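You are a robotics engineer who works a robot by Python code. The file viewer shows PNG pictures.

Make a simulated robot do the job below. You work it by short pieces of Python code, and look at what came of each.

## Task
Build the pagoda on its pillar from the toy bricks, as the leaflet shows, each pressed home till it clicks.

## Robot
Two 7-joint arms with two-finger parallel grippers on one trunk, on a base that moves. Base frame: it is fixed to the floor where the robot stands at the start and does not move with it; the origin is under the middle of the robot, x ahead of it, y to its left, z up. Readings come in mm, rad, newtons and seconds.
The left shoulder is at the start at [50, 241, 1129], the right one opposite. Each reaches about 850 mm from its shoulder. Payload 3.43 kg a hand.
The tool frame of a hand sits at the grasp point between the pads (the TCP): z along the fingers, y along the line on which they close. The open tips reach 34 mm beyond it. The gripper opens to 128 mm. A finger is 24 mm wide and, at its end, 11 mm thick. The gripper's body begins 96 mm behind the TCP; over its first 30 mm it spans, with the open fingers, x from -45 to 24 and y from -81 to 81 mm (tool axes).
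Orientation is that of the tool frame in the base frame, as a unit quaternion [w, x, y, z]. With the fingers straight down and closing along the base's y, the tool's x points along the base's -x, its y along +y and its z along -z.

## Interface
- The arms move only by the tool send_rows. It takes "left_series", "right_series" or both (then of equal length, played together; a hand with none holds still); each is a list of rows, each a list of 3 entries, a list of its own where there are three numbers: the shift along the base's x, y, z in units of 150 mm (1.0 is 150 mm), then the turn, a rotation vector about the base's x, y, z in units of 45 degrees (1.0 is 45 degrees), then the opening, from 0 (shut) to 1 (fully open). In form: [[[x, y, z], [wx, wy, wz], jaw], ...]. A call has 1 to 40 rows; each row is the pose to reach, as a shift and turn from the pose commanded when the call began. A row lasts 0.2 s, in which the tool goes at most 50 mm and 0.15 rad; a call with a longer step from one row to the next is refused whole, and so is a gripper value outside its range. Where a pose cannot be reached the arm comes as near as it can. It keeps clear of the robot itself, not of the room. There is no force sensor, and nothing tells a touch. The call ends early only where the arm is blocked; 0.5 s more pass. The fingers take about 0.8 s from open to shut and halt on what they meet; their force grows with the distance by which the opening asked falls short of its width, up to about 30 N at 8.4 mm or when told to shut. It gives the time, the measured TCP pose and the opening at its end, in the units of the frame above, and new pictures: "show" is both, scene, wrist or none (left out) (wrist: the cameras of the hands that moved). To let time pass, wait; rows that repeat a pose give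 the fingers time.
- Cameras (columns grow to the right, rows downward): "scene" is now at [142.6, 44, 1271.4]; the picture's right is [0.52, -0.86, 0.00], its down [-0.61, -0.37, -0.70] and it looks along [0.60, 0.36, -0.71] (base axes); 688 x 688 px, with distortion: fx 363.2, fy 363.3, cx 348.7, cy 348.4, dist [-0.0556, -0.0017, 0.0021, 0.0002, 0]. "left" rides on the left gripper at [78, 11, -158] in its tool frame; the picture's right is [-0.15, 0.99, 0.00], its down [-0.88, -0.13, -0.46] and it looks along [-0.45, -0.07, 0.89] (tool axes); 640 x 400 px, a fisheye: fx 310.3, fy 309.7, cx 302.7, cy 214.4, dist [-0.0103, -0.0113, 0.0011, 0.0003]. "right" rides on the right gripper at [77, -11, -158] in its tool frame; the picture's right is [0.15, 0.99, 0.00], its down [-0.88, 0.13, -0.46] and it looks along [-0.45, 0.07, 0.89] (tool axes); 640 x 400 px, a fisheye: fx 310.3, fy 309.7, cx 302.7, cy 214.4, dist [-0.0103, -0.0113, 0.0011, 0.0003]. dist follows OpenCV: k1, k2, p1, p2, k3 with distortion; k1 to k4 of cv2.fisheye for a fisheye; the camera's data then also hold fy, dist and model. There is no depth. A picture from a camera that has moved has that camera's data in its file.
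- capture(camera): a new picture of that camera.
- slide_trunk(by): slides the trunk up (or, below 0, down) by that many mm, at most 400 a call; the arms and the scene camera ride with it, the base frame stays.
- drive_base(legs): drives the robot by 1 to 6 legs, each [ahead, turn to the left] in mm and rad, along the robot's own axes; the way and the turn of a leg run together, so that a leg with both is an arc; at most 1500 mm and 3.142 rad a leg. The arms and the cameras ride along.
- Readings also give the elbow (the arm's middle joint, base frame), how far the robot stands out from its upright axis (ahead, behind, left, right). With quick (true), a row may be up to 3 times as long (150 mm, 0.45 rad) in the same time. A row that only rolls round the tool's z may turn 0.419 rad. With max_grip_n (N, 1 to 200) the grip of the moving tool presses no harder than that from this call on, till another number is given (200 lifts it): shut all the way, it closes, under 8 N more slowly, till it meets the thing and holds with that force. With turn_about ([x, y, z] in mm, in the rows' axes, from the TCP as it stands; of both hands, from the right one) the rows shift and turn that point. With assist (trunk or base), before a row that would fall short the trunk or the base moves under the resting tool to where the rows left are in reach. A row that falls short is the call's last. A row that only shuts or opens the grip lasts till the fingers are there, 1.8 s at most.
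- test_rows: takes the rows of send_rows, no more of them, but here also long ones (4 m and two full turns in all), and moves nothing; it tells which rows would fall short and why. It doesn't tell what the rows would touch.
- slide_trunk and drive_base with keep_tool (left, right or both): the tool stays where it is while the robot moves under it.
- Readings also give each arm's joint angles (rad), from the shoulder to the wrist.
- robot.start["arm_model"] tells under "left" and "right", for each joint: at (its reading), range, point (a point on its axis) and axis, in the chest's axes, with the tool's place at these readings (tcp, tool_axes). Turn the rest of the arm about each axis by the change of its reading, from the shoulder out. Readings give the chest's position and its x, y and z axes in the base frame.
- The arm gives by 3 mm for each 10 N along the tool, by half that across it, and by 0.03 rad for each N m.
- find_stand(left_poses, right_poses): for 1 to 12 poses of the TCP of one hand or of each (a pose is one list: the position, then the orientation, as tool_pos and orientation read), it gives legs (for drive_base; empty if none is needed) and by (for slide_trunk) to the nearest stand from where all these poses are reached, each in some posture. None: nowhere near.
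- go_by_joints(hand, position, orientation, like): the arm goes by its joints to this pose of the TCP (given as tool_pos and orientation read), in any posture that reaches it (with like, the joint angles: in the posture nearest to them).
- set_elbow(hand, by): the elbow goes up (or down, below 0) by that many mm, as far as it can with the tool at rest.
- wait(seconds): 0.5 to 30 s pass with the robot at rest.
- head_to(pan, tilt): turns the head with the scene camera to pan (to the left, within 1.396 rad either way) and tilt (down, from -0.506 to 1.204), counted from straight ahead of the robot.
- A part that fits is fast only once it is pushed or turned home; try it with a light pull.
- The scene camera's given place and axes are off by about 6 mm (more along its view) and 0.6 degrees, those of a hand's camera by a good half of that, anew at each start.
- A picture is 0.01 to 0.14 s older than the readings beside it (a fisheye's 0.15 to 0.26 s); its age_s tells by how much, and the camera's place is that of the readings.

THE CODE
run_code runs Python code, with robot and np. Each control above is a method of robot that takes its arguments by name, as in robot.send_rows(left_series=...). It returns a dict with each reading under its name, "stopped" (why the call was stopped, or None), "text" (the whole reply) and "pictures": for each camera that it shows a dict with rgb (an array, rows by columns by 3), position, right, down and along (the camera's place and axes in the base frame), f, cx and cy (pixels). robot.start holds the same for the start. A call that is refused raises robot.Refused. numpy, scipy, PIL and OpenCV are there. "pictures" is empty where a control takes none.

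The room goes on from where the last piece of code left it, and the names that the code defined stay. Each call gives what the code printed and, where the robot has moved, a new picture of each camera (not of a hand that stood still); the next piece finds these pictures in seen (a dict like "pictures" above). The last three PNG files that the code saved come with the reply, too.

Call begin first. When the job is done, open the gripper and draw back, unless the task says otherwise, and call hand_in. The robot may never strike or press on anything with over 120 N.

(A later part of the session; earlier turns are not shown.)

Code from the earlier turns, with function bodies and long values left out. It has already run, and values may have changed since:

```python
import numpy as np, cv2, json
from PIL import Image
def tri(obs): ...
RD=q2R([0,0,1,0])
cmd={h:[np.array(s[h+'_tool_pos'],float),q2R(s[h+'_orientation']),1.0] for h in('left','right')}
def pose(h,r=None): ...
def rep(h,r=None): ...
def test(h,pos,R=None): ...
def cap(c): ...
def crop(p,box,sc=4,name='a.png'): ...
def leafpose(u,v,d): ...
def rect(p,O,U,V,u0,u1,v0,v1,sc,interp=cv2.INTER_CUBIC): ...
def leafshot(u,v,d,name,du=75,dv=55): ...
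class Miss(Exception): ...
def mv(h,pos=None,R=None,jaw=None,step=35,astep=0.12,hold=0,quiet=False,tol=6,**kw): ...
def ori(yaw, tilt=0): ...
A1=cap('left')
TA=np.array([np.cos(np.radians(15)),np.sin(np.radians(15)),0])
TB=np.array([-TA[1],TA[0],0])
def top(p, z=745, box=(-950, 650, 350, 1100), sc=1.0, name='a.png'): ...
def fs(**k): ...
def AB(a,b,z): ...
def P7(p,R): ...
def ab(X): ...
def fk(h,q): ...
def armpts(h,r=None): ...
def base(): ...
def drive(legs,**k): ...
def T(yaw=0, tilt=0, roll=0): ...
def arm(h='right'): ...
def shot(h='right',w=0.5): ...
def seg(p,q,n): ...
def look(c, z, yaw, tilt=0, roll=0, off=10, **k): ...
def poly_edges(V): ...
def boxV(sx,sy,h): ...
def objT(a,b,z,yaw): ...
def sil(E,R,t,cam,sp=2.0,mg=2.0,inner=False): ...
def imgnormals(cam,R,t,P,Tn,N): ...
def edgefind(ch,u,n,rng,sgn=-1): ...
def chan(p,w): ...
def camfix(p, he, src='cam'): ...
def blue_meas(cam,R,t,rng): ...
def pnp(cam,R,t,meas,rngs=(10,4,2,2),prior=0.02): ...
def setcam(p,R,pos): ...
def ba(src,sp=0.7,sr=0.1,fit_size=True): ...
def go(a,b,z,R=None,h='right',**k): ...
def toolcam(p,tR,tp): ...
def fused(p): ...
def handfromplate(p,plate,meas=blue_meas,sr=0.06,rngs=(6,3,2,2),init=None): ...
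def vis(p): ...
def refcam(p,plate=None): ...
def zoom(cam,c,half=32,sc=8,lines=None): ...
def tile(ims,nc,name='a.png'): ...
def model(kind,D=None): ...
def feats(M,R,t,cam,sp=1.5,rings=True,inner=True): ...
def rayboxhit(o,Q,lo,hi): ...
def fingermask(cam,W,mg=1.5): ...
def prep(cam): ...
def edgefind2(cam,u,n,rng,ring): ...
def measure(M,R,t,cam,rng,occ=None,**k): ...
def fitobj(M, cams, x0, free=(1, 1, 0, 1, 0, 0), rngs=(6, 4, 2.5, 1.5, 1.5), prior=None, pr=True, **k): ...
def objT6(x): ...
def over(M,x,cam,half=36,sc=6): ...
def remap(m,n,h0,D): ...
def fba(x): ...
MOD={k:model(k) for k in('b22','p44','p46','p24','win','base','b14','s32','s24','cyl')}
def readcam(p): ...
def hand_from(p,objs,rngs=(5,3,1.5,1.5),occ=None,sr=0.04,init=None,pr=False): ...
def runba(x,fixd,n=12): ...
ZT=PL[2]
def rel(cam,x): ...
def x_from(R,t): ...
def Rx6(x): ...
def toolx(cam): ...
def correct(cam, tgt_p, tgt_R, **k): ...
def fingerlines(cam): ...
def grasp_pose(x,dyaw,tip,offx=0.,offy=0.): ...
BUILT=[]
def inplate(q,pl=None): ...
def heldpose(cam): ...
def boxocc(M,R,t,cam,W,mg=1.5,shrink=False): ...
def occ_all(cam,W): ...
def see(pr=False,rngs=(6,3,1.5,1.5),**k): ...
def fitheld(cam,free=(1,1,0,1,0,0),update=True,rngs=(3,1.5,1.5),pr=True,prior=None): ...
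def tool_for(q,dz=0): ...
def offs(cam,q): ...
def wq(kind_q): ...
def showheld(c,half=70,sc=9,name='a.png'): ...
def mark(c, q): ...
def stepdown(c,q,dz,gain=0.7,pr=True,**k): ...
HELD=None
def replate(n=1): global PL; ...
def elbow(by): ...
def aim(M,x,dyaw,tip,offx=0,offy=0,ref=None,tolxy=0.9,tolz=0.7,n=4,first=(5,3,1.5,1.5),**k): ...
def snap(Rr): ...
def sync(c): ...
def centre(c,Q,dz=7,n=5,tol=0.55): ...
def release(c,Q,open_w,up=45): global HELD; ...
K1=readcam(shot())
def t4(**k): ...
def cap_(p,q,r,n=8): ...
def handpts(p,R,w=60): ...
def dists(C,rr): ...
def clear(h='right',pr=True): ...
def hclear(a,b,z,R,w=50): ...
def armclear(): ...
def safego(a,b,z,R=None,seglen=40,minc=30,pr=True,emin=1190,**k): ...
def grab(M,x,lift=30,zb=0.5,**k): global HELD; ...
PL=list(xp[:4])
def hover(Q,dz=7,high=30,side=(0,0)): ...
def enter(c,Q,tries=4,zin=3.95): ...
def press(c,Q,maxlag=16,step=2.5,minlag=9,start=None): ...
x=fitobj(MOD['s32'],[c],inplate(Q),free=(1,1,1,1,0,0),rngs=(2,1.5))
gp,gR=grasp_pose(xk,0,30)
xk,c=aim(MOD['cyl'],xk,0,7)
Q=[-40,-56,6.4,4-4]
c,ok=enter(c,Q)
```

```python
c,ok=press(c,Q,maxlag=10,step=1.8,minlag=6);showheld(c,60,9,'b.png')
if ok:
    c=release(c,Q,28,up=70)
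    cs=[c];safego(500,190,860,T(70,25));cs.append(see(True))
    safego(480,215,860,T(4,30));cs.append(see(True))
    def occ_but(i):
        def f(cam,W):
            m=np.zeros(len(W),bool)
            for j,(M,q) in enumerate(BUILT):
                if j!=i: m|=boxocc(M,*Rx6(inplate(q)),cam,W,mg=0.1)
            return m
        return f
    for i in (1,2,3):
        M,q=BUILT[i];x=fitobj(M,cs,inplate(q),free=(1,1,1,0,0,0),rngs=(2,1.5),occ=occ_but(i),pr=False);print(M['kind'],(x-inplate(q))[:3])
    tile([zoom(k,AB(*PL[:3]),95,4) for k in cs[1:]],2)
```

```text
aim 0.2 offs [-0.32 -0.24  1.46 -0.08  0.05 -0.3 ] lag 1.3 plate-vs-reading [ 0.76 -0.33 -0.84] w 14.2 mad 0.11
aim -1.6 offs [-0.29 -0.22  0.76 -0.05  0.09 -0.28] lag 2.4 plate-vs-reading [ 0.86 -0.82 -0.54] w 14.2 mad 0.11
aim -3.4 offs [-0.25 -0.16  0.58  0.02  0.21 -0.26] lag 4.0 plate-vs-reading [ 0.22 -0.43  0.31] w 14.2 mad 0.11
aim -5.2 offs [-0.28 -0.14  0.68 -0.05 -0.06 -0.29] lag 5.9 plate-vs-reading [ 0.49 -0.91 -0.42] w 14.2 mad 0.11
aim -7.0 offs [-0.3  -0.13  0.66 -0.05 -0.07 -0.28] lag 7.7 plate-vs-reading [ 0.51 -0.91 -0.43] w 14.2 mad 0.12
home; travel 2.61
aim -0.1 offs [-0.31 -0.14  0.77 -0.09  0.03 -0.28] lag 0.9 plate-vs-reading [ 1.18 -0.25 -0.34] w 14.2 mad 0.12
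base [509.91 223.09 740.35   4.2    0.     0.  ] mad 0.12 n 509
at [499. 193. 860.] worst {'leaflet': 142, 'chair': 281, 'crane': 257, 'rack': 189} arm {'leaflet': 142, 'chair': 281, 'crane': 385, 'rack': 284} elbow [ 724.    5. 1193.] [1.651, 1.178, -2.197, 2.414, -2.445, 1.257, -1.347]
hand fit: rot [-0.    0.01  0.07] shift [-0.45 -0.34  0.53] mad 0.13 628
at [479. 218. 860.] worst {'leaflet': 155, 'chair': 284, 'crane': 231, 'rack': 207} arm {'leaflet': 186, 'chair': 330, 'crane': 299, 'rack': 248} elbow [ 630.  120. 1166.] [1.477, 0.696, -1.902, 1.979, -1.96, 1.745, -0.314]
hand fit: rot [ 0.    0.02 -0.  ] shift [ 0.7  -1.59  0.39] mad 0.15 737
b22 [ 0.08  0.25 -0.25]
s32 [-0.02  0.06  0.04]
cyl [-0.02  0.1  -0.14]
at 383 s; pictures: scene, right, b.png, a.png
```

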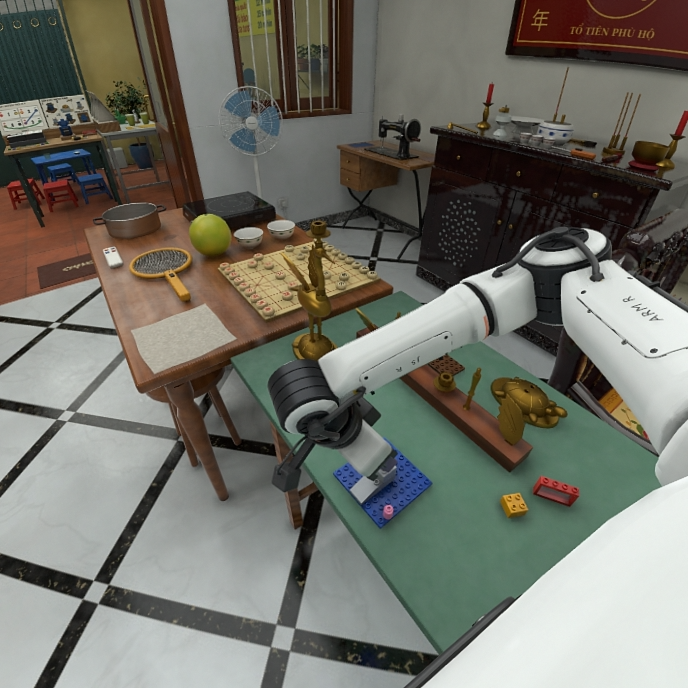

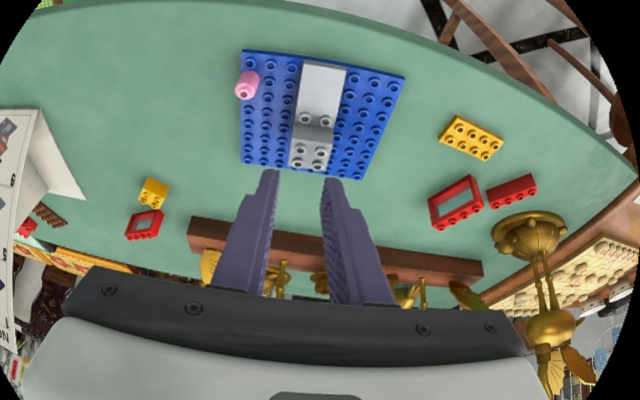

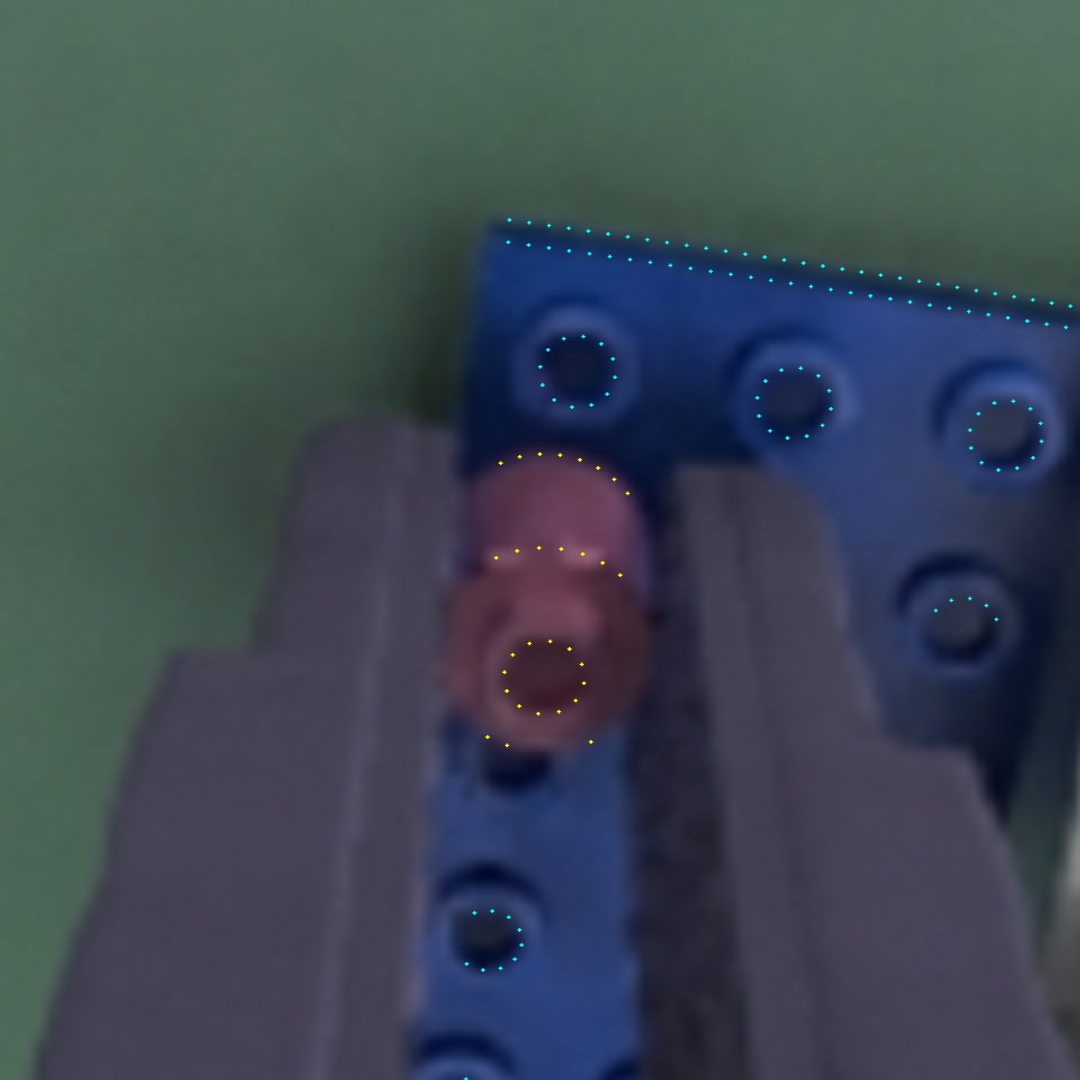

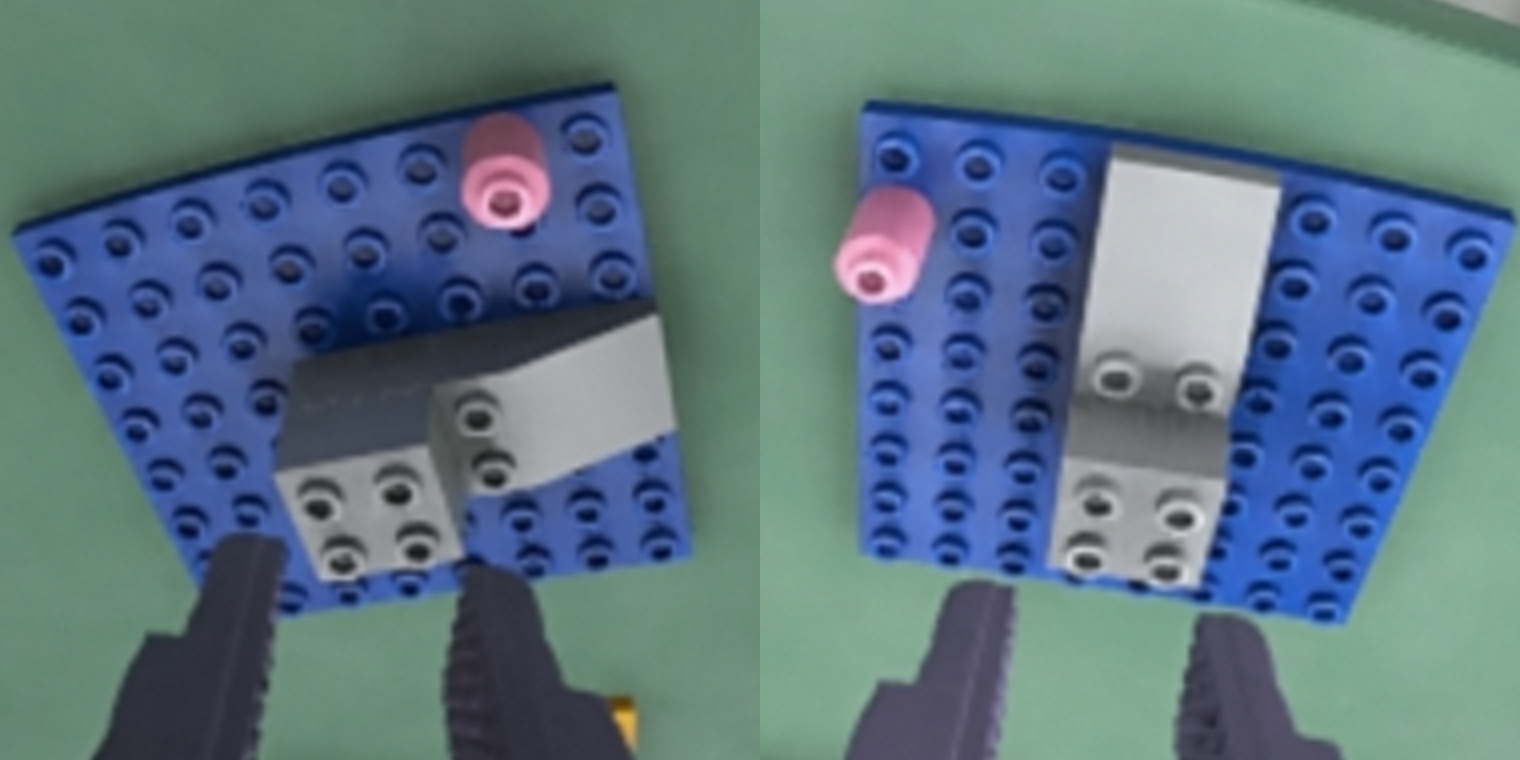

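```python
sync(cs[-1])
safego(560,200,1000,T(0))
safego(800,120,1020,T(0),jaw=84/128)
drive([[200,0]]);sync(readcam(shot()));clear()
safego(835,369,960,T(0))
safego(835,369,870,T(0),seglen=30)
c=readcam(shot());x44=fitobj(MOD['p44'],[c],[831,369,ZT,0],rngs=(7,5,3,1.5,1.5))
Image.fromarray(over(MOD['p44'],x44,c,70,8)).save('a.png')
```

```text
at [ 559.  202. 1000.] worst {'leaflet': 144, 'chair': 284, 'crane': 192, 'rack': 184} arm {'leaflet': 144, 'chair': 294, 'crane': 371, 'rack': 324} elbow [ 740.  -39. 1208.] [1.716, 1.337, -1.592, 2.054, -1.484, 1.653, -0.866]
at [ 799.  121. 1021.] worst {'leaflet': 125, 'chair': 177, 'crane': 215, 'rack': 97} arm {'leaflet': 170, 'chair': 266, 'crane': 502, 'rack': 371} elbow [ 744. -173. 1251.] [0.829, 1.85, -0.826, 1.667, -1.379, 1.576, -1.698]
base(a,b),heading (array([204.83,  24.93]), np.float64(88.81995247770517)) None []
clear {'leaflet': 209, 'chair': 184, 'crane': 210, 'rack': 113} elbow [ 746.   27. 1251.] q [0.829, 1.85, -0.824, 1.669, -1.381, 1.576, -1.696]
at [836. 367. 960.] worst {'leaflet': 203, 'chair': 167, 'crane': 194, 'rack': 85} arm {'leaflet': 203, 'chair': 200, 'crane': 297, 'rack': 264} elbow [ 755.   78. 1205.] [0.766, 1.627, -0.808, 1.421, -1.52, 1.538, -1.778]
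at [833. 367. 870.] worst {'leaflet': 199, 'chair': 165, 'crane': 167, 'rack': 63} arm {'leaflet': 199, 'chair': 186, 'crane': 270, 'rack': 203} elbow [ 754.   89. 1188.] [0.644, 1.571, -0.93, 1.384, -1.513, 1.288, -1.784]
p44 [829.72 370.43 740.35   0.44   0.     0.  ] mad 0.13 n 394
at 402 s; pictures: scene, right, left, a.png
```

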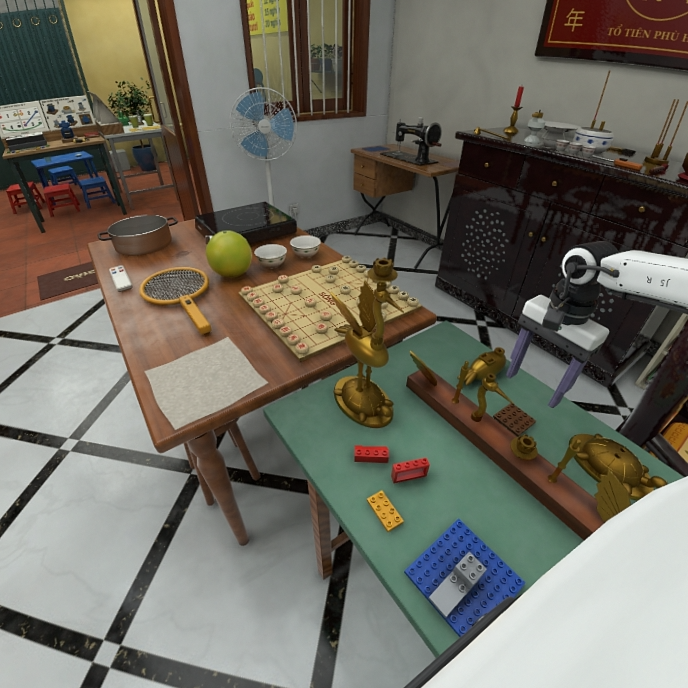

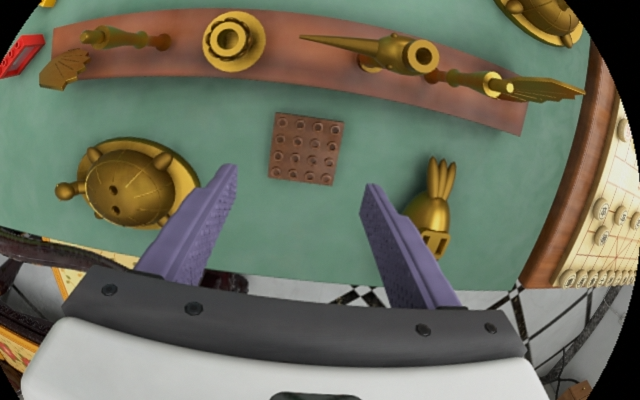

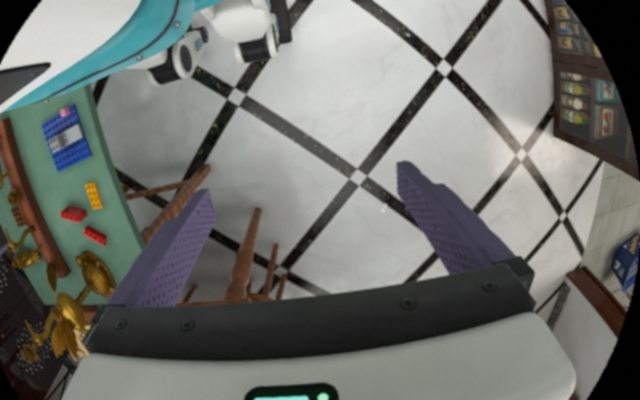

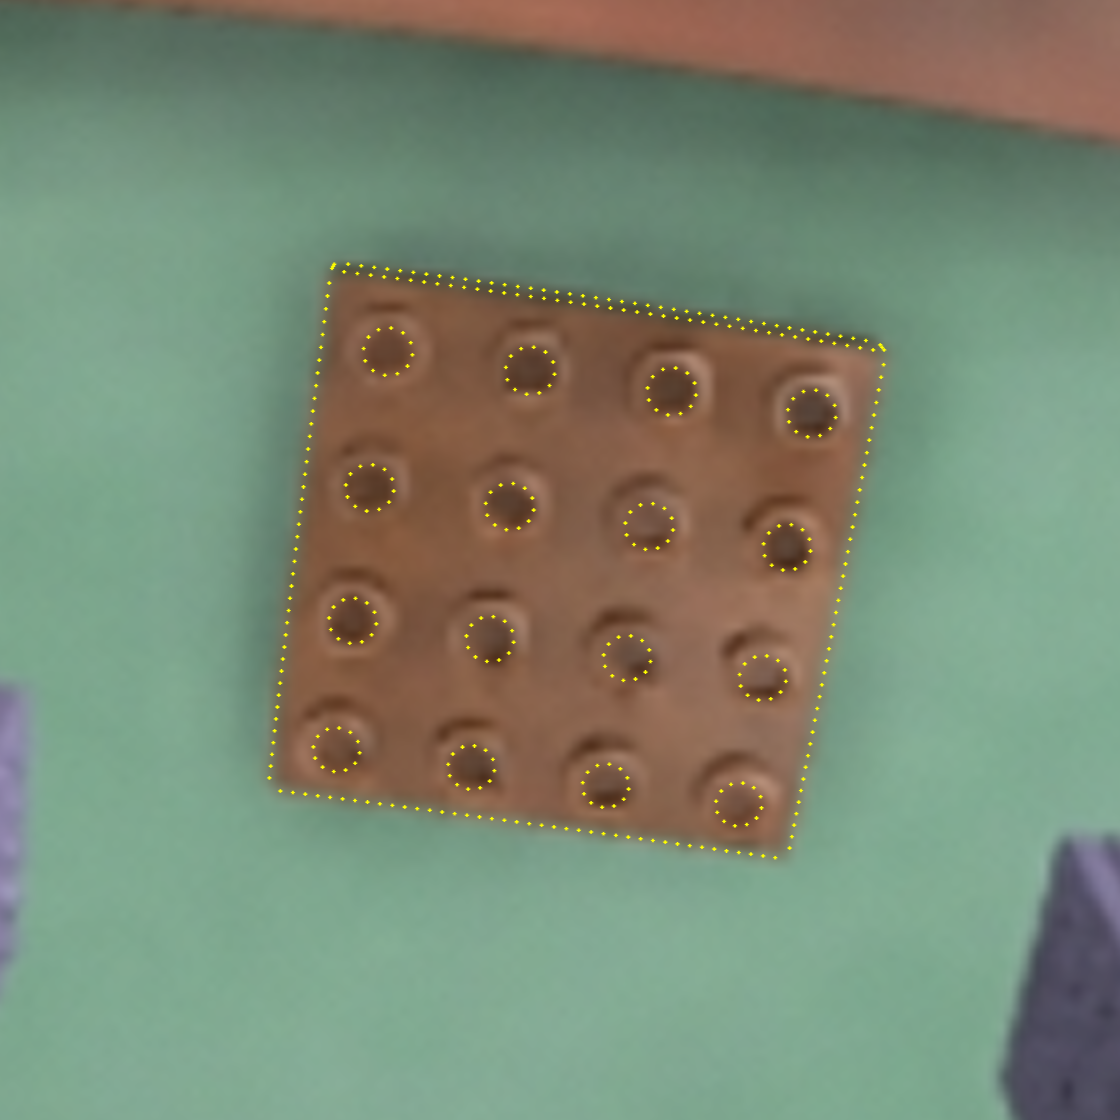

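```python
print('head socket',ab(tri([(c,(421,56)),(K1,(149,138.5)),(A1,(473.5,22.5))])[0]))
sync(c);gp,gR=grasp_pose(x44,0,35);safego(*ab(gp),gR,seglen=30,jaw=78/128)
x44,c=aim(MOD['p44'],x44,0,15,tolxy=1.5,tolz=3);clear()
x44,c=aim(MOD['p44'],x44,0,4,tolz=1);clear()
def tiph(M,x):
    k=hand_from(shot(),[(M,x)],rngs=(3,1.5,1.5));return k,k['vp'][2]-34-ZT
k,h=tiph(MOD['p44'],x44);print(h,'read',fused(k)[1][2]-34-ZT if 0 else pose('right')[0][2]-34-ZT);zc=cmd['right'][0][2]-h
for t_ in (2,0.5,-1,-2.5):
    p=cmd['right'][0].copy();p[2]=zc+t_;mv('right',p,quiet=True,tol=9);k,h=tiph(MOD['p44'],x44);print('aim',t_,'tip',round(h,2),'read',round(pose('right')[0][2]-34-ZT,2))
    if h-t_>1.6: break
```

```text
head socket [738.29 407.66 887.44]
at [830. 372. 809.] worst {'leaflet': 194, 'chair': 168, 'crane': 163, 'rack': 48} arm {'leaflet': 194, 'chair': 188, 'crane': 249, 'rack': 157} elbow [ 751.  106. 1159.] [0.586, 1.468, -0.97, 1.302, -1.557, 1.187, -1.785]
 obj [830.61 371.76 740.35   0.47] to go [ -0.    -1.07 -21.03] [0.29 0.19 0.26]
 obj [830.65 371.2  740.35   0.45] to go [-1.04  0.16 -0.25] [-0.06 -0.33 -0.24]
clear {'leaflet': 192, 'chair': 166, 'crane': 174, 'rack': 47} elbow [ 750.  110. 1150.] q [0.562, 1.435, -0.983, 1.258, -1.55, 1.14, -1.82]
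 obj [830.81 371.18 740.35   0.45] to go [ -0.96   0.09 -11.45] [-0.07 -0.32 -0.24]
 obj [830.12 370.33 740.35   0.47] to go [0.41 0.3  0.3 ] [-0.09  0.47  0.32]
clear {'leaflet': 191, 'chair': 169, 'crane': 174, 'rack': 40} elbow [ 749.  112. 1145.] q [0.548, 1.422, -0.993, 1.26, -1.569, 1.11, -1.792]
3.7212140929431143 read 4.046009602767981
aim 2 tip 1.64 read 1.55
aim 0.5 tip 0.6 read -0.15
aim -1 tip 0.1 read -0.55
aim -2.5 tip 0.08 read -0.55
at 412 s; pictures: scene, right
```

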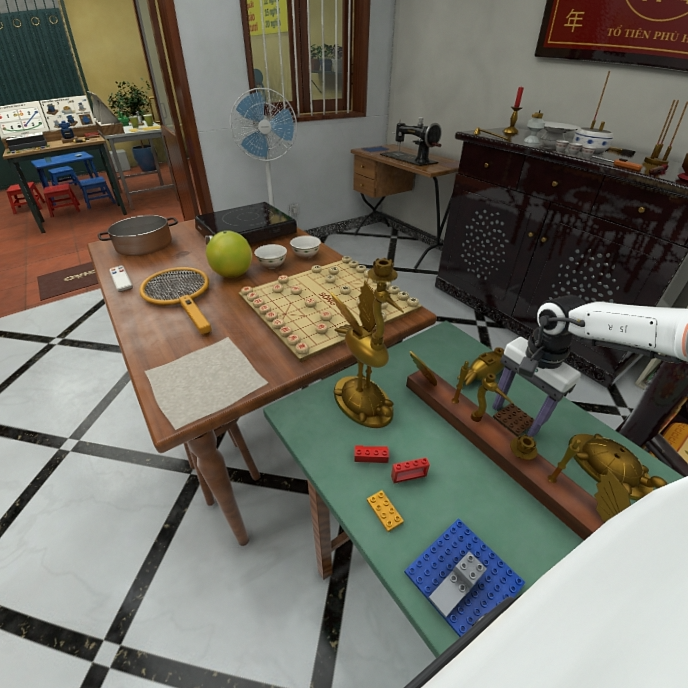

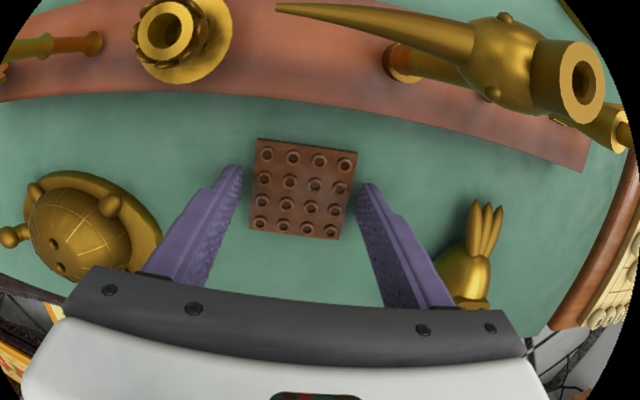

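```python
for t_ in (0.4,):
    p=cmd['right'][0].copy();p[2]=zc+t_;mv('right',p,quiet=True,tol=9);k,h=tiph(MOD['p44'],x44);print('tip',h)
def grabflat(M,x,k,lift=30):
    # k: camera with the hand's pose fitted on the part itself
    global HELD
    z=rel(k,x)[1][2]
    mv('right',jaw=0.0,hold=1,quiet=True,tol=9);c=readcam(shot());print('width',c['w'])
    x=fitobj(M,[c],x,free=(1,1,1,1,0,0),rngs=(3,1.5,1.5));r=rel(c,x);HELD=dict(M=M,rel=r);print('  z before',z,'rel',r[1])
    mv('right',cmd['right'][0]+[0,0,lift],quiet=True,step=8,tol=9);c=readcam(shot());print('width',c['w'])
    fitheld(c,(1,1,1,1,1,1),False)
    HELD['rel']=(snap(HELD['rel'][0]),np.r_[HELD['rel'][1][:2],z]);fitheld(c,(1,1,1,1,0,0),False);xh=fitheld(c,(1,1,0,0,0,0))
    Image.fromarray(over(M,xh,c,100,6)).save('a.png');return c
c=grabflat(MOD['p44'],x44,k)
```

```text
tip 0.21999835743645235
width 63.0
p44 [830.78 370.88 740.02   0.37   0.     0.  ] mad 0.14 n 347
  z before 34.21755113522875 rel [ 0.94  0.35 34.47]
width 63.0
  in hand [ 0.86  0.36 34.69] turn vs before [ 0.04 -0.53  0.05]
  in hand [ 0.86  0.38 34.69] turn vs before [-0.    0.   -0.18]
  in hand [ 1.08  0.33 34.22] turn vs before [-0.  0. -0.]
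at 417 s; pictures: scene, right, a.png
```

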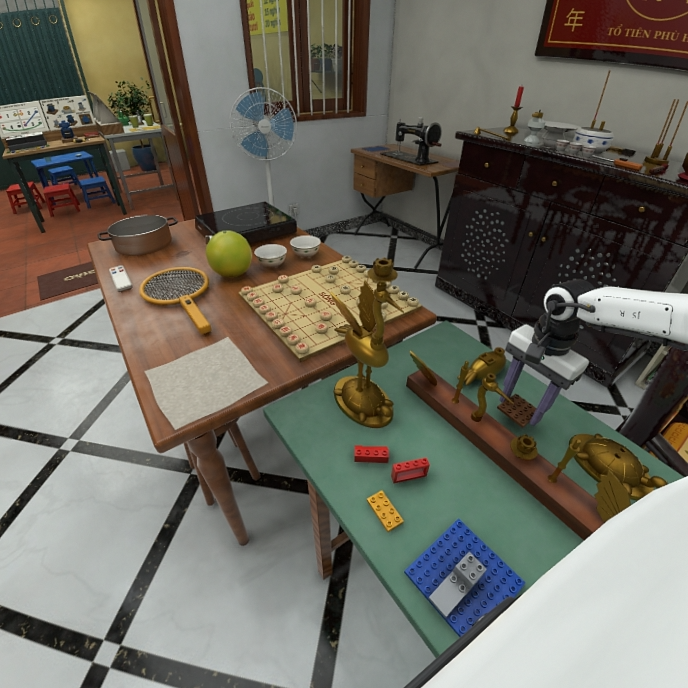

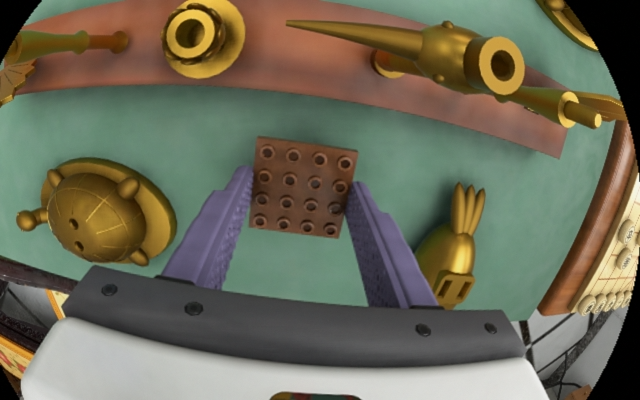

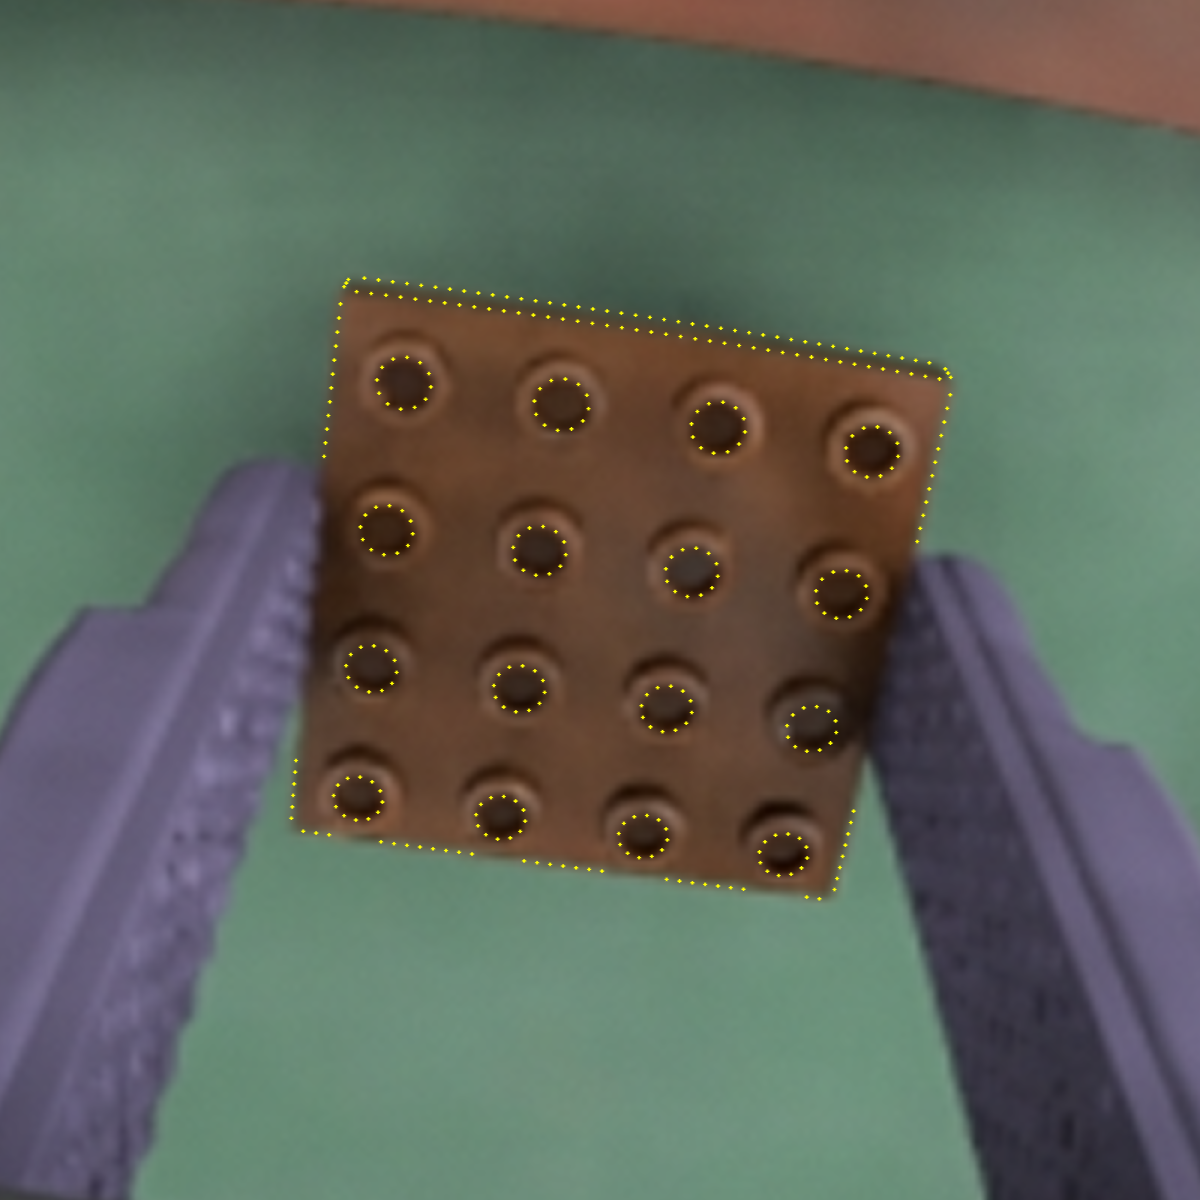

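```python
fitheld(c,(1,1,0,1,0,0));sync(c)
safego(835,370,1000,T(0),seglen=30)
safego(780,300,1020,T(4))
drive([[-200,0]]);sync(readcam(shot()));clear()
safego(560,215,950,T(4))
Q=[0,0,6.4+38.4,0]
def hover(Q,dz=7,high=30,side=(0,0),yawfit=0):
    Qs=[Q[0]+side[0],Q[1]+side[1],Q[2],Q[3]]
    tp,tR=tool_for(Qs,high);a_,b_,z_=ab(tp);safego(a_,b_,z_,tR,pr=False)
    c=replate();sync(c);print('plate',np.round(PL,2),'mad %.2f'%c['mad'],c['n']);assert c['mad']<0.25 and c['n']>150
    fitheld(c,(1,1,0,yawfit,0,0))
    print(offs(c,Q));correct(c,*tool_for(Qs,dz+(5 if not any(side) else 2)),quiet=True,step=10,tol=9);c=see();print(offs(c,Q))
    c=centre(c,Q,dz);return c
c=hover(Q,yawfit=1);c,ok=enter(c,Q);print(ok);showheld(c,120,5)
```

```text
in hand [ 1.08  0.34 34.22] turn vs before [-0.   -0.   -0.18]
at [ 833.  372. 1000.] worst {'leaflet': 197, 'chair': 168, 'crane': 164, 'rack': 57} arm {'leaflet': 205, 'chair': 210, 'crane': 303, 'rack': 278} elbow [ 755.   84. 1203.] [0.796, 1.6, -0.682, 1.403, -1.566, 1.686, -1.777]
at [ 779.  303. 1020.] worst {'leaflet': 202, 'chair': 178, 'crane': 199, 'rack': 104} arm {'leaflet': 209, 'chair': 250, 'crane': 352, 'rack': 319} elbow [ 738.    3. 1266.] [0.848, 1.944, -0.88, 1.805, -1.328, 1.522, -1.716]
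base(a,b),heading (array([ 199.29, -173.08]), np.float64(88.76265669819209)) None []
clear {'leaflet': 171, 'chair': 203, 'crane': 346, 'rack': 129} elbow [ 734. -197. 1266.] q [0.848, 1.943, -0.878, 1.801, -1.328, 1.524, -1.716]
at [561. 216. 950.] worst {'leaflet': 108, 'chair': 230, 'crane': 173, 'rack': 92} arm {'leaflet': 164, 'chair': 302, 'crane': 345, 'rack': 299} elbow [ 731.  -24. 1237.] [2.101, 1.243, -2.199, 2.005, -1.471, 1.395, -0.956]
base [510.05 225.13 740.35   4.13   0.     0.  ] mad 0.13 n 278
plate [510.05 225.13 740.35   4.13] mad 0.10 276
  in hand [ 0.96  0.33 34.22] turn vs before [0.   0.   0.02]
[ 0.49 -1.12 29.01  0.14  0.03 -0.09]
[-0.11  1.   12.86  0.07  0.08 -0.04]
 centre [ 0.98 -0.11  7.08  0.07  0.07 -0.05]
 centre [-0.94  0.09  7.27  0.09  0.05 -0.05]
 centre [ 0.41  0.31  7.12 -0.29 -0.33  0.45]
 centre [ 0.36  0.48  7.18  0.02  0.01 -0.06]
 centre [-0.24 -0.28  6.15 -0.03 -0.01 -0.07]
aim 5.3 offs [-0.1   0.54  5.51 -0.03 -0.01 -0.07] lag 0.2 plate-vs-reading [-0.68 -1.1   0.08] w 63.0 mad 0.11
aim 3.5 offs [ 0.04  0.03  3.46  0.08 -0.04 -0.08] lag -0.0 plate-vs-reading [ 0.58 -1.38  0.23] w 63.0 mad 0.11
aim 2.0 offs [ 0.03  0.03  3.06  0.08 -0.03 -0.05] lag 1.1 plate-vs-reading [ 0.56 -1.4   0.18] w 63.0 mad 0.10
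True
at 447 s; pictures: scene, right, left, a.png
```

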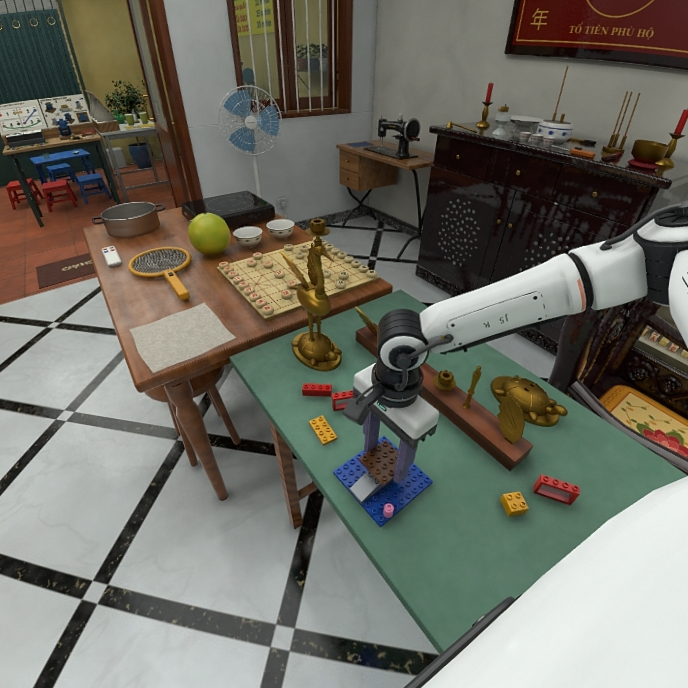

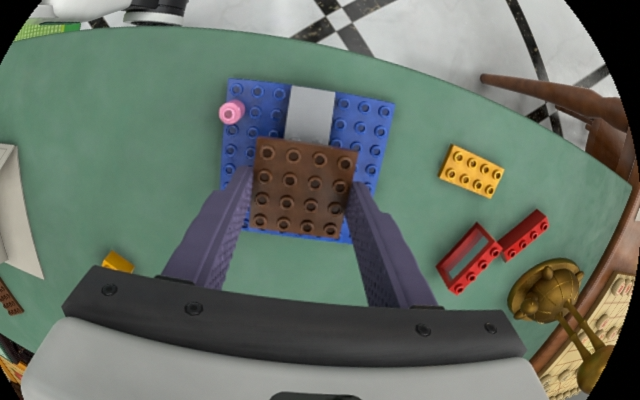

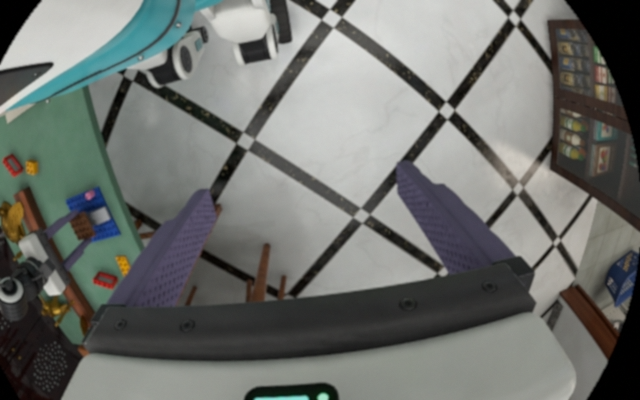

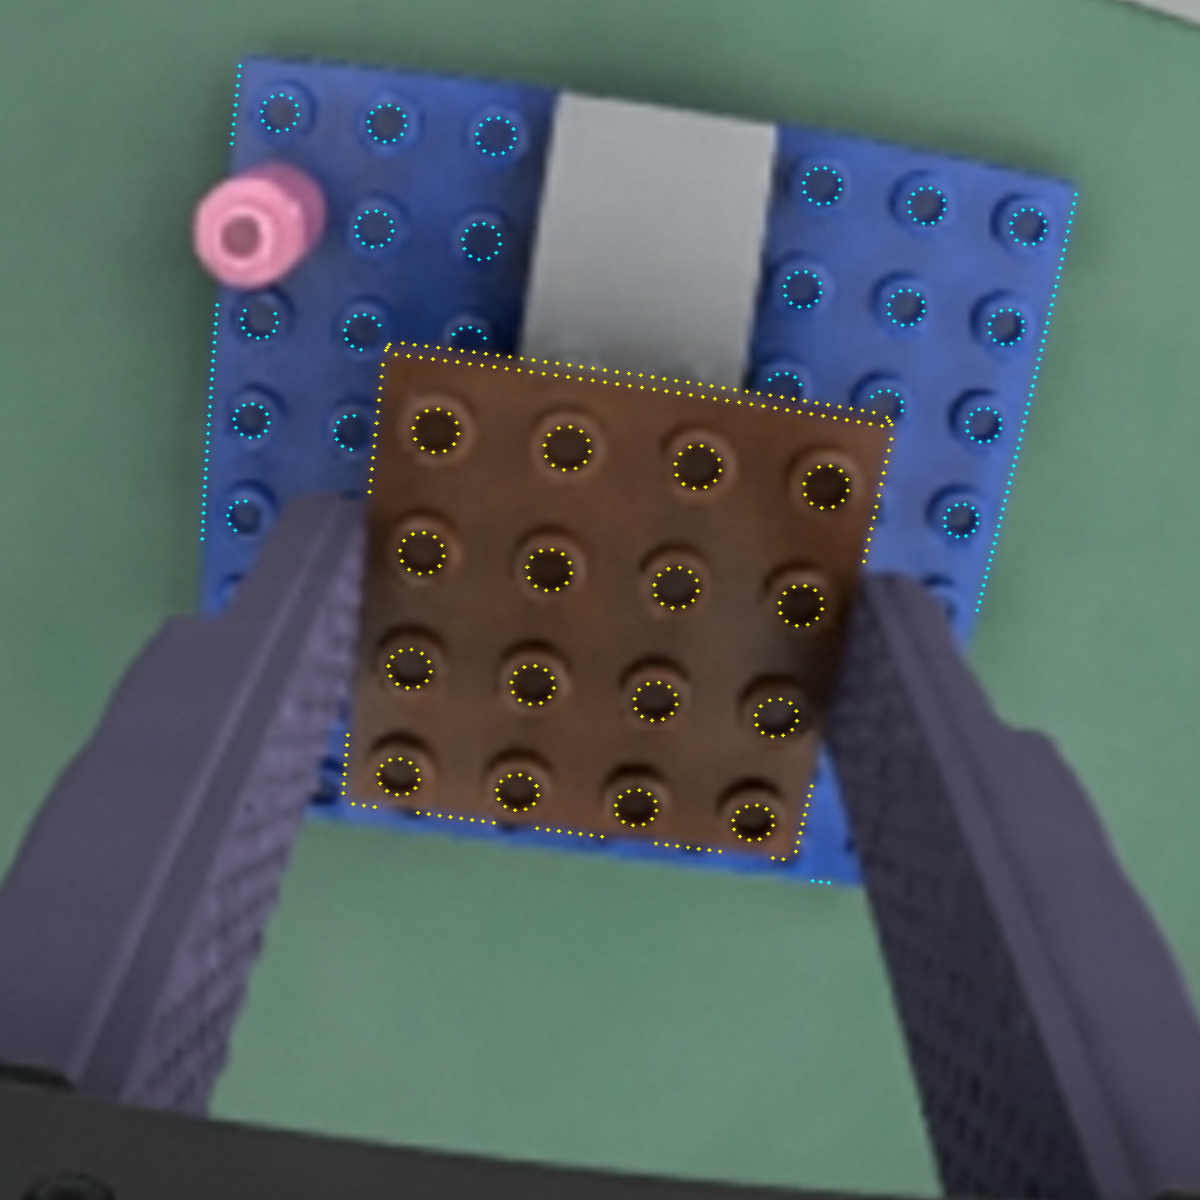

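```python
c,ok=press(c,Q,maxlag=13);fitheld(c,(1,1,1,1,1,1),False)
assert ok
c=release(c,Q,78,up=45)
x=fitobj(MOD['p44'],[c],inplate(Q),free=(1,1,1,1,1,1),rngs=(2,1.5));print(x-inplate(Q))
safego(620,90,900,T(0),jaw=52/128)
c=readcam(shot());Image.fromarray(rect(c,[0,0,760],-TB,TA,-120,60,600,790,5)).save('a.png')
```

```text
aim -0.5 offs [ 0.01  0.01  2.66  0.22 -0.16 -0.06] lag 3.2 plate-vs-reading [ 0.06 -2.15  0.41] w 63.0 mad 0.10
aim -3.0 offs [ 0.    0.04  1.33  0.23 -0.17 -0.04] lag 4.3 plate-vs-reading [ 0.43 -0.35  0.  ] w 63.0 mad 0.09
aim -5.5 offs [-0.02  0.09 -0.4   0.01 -0.22 -0.05] lag 5.1 plate-vs-reading [ 0.37 -1.14  0.47] w 63.0 mad 0.11
aim -8.0 offs [-0.02  0.06 -0.47  0.08 -0.25 -0.05] lag 7.5 plate-vs-reading [ 0.27 -1.09  0.47] w 63.0 mad 0.11
aim -10.5 offs [-0.07  0.08 -0.44  0.06 -0.32 -0.05] lag 10.1 plate-vs-reading [ 0.31 -1.04  0.46] w 63.0 mad 0.11
home; travel 3.50
  in hand [ 0.62  0.42 34.89] turn vs before [-0.15 -0.17 -0.02]
aim -1.2 offs [ 0.03  0.01 -0.45  0.09 -0.18 -0.07] lag 0.8 plate-vs-reading [-0.49 -1.25 -0.19] w 63.0 mad 0.10
base [509.2  223.74 740.35   4.23   0.     0.  ] mad 0.14 n 411
p44 [509.35 223.86 784.55   4.28  -0.47   0.23] mad 0.11 n 390
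[ 0.15  0.12 -0.6   0.06 -0.47  0.23]
at [620.  89. 902.] worst {'leaflet': 87, 'chair': 288, 'crane': 194, 'rack': 122} arm {'leaflet': 167, 'chair': 355, 'crane': 460, 'rack': 332} elbow [ 732. -139. 1299.] [0.216, 1.963, -0.667, 2.309, -1.559, 0.998, -1.026]
at 464 s; pictures: scene, right, a.png
```

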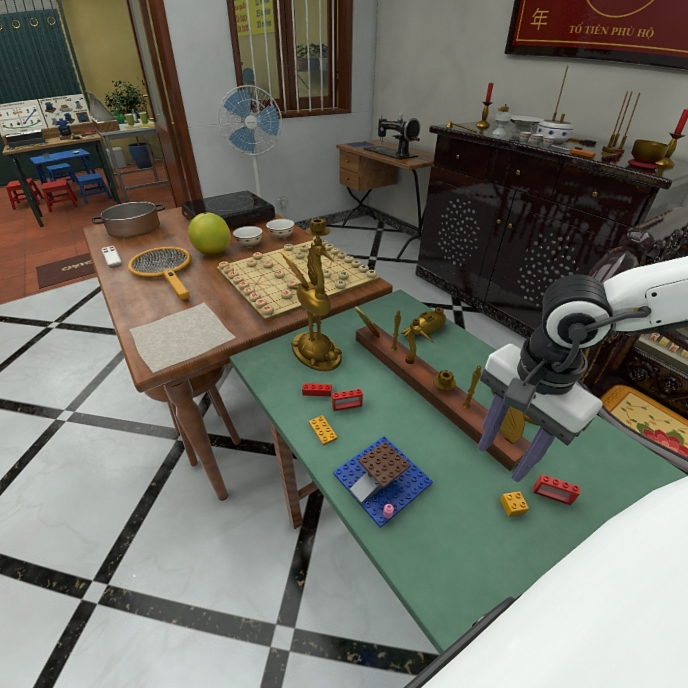

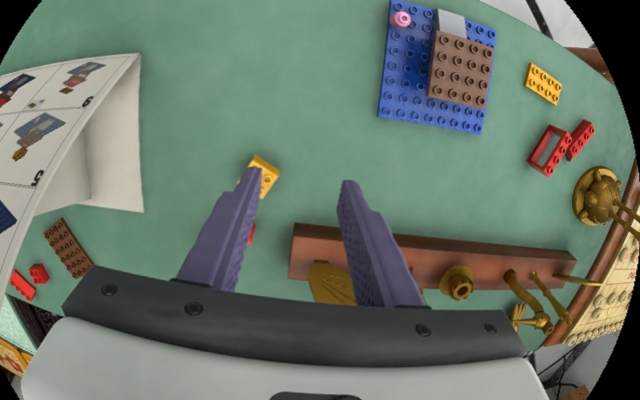

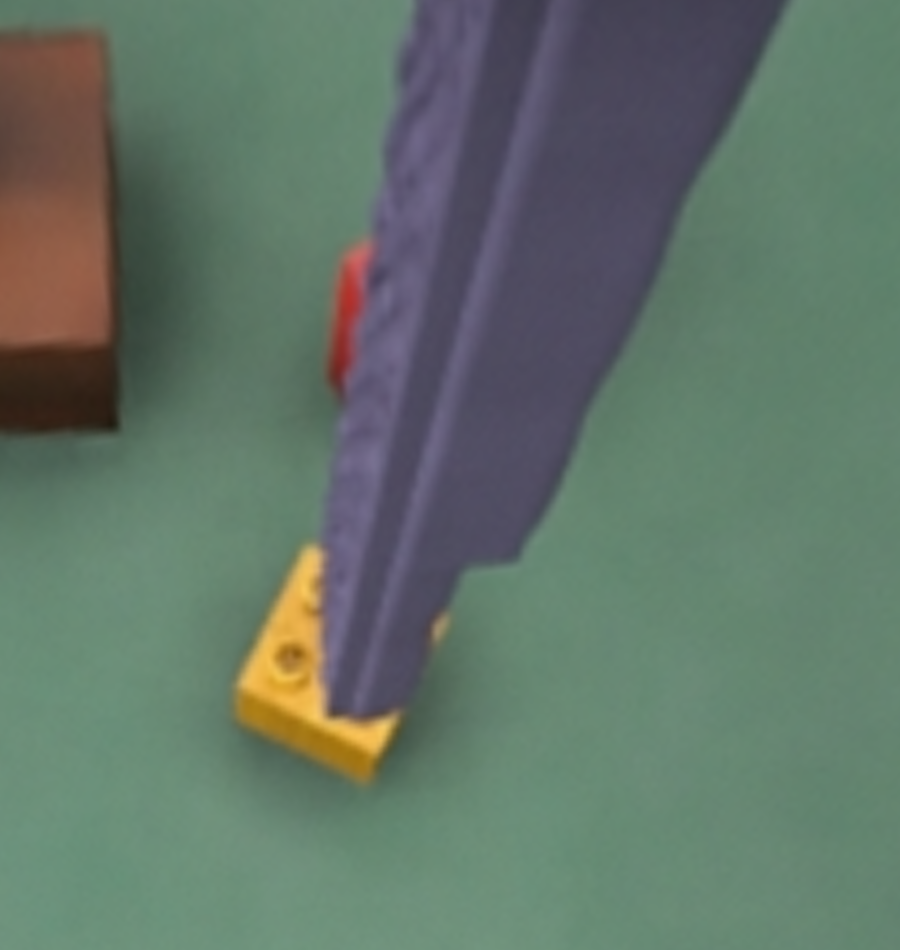

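```python
sync(c);print(hclear(660,51,781,T(-27)))
safego(660,51,850,T(-27))
c=readcam(shot());xy_=fitobj(MOD['b22'],[c],[660,51,ZT,-27],rngs=(7,5,3,1.5,1.5));assert abs(xy_[3]+27)<6
gp,gR=grasp_pose(xy_,0,30);sync(c);safego(*ab(gp),gR,seglen=30)
xy_,c=aim(MOD['b22'],xy_,0,28,tolxy=1.5,tolz=3)
xy_,c=aim(MOD['b22'],xy_,0,7);clear()
c=grab(MOD['b22'],xy_)
```

```text
{'leaflet': 40, 'chair': 274, 'crane': 370, 'rack': 50}
at [661.  51. 849.] worst {'leaflet': 41, 'chair': 276, 'crane': 324, 'rack': 61} arm {'leaflet': 124, 'chair': 336, 'crane': 481, 'rack': 312} elbow [ 730. -143. 1306.] [0.195, 2.004, -0.944, 2.248, -1.662, 0.75, -0.653]
b22 [659.95  52.34 740.35 -26.2    0.     0.  ] mad 0.12 n 173
at [661.  52. 805.] worst {'leaflet': 40, 'chair': 275, 'crane': 361, 'rack': 49} arm {'leaflet': 91, 'chair': 325, 'crane': 468, 'rack': 273} elbow [ 743. -131. 1266.] [0.136, 1.866, -0.96, 2.173, -1.808, 0.742, -0.59]
 obj [659.95  51.88 740.35 -26.16] to go [-0.65 -0.4  -2.56] [0.01 0.1  0.26]
 obj [659.99  52.01 740.35 -26.22] to go [ -0.65  -0.43 -23.6 ] [0.01 0.1  0.2 ]
 obj [660.16  51.3  740.35 -26.15] to go [-0.1   0.28 -0.07] [ 0.    0.02 -0.37]
clear {'leaflet': 40, 'chair': 275, 'crane': 369, 'rack': 49} elbow [ 748. -127. 1244.] q [0.112, 1.792, -0.972, 2.129, -1.881, 0.737, -0.567]
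width 30.4
b22 [660.66  52.08 740.35 -25.28   0.     0.  ] mad 0.18 n 125
  rel [ 0.33  0.43 41.57]
width 30.4
  in hand [ 0.37  0.33 40.91] turn vs before [ 0.21 -0.7   0.24]
  in hand [ 0.44  0.34 41.07] turn vs before [-0.  0.  0.]
at 473 s; pictures: scene, right, a.png
```

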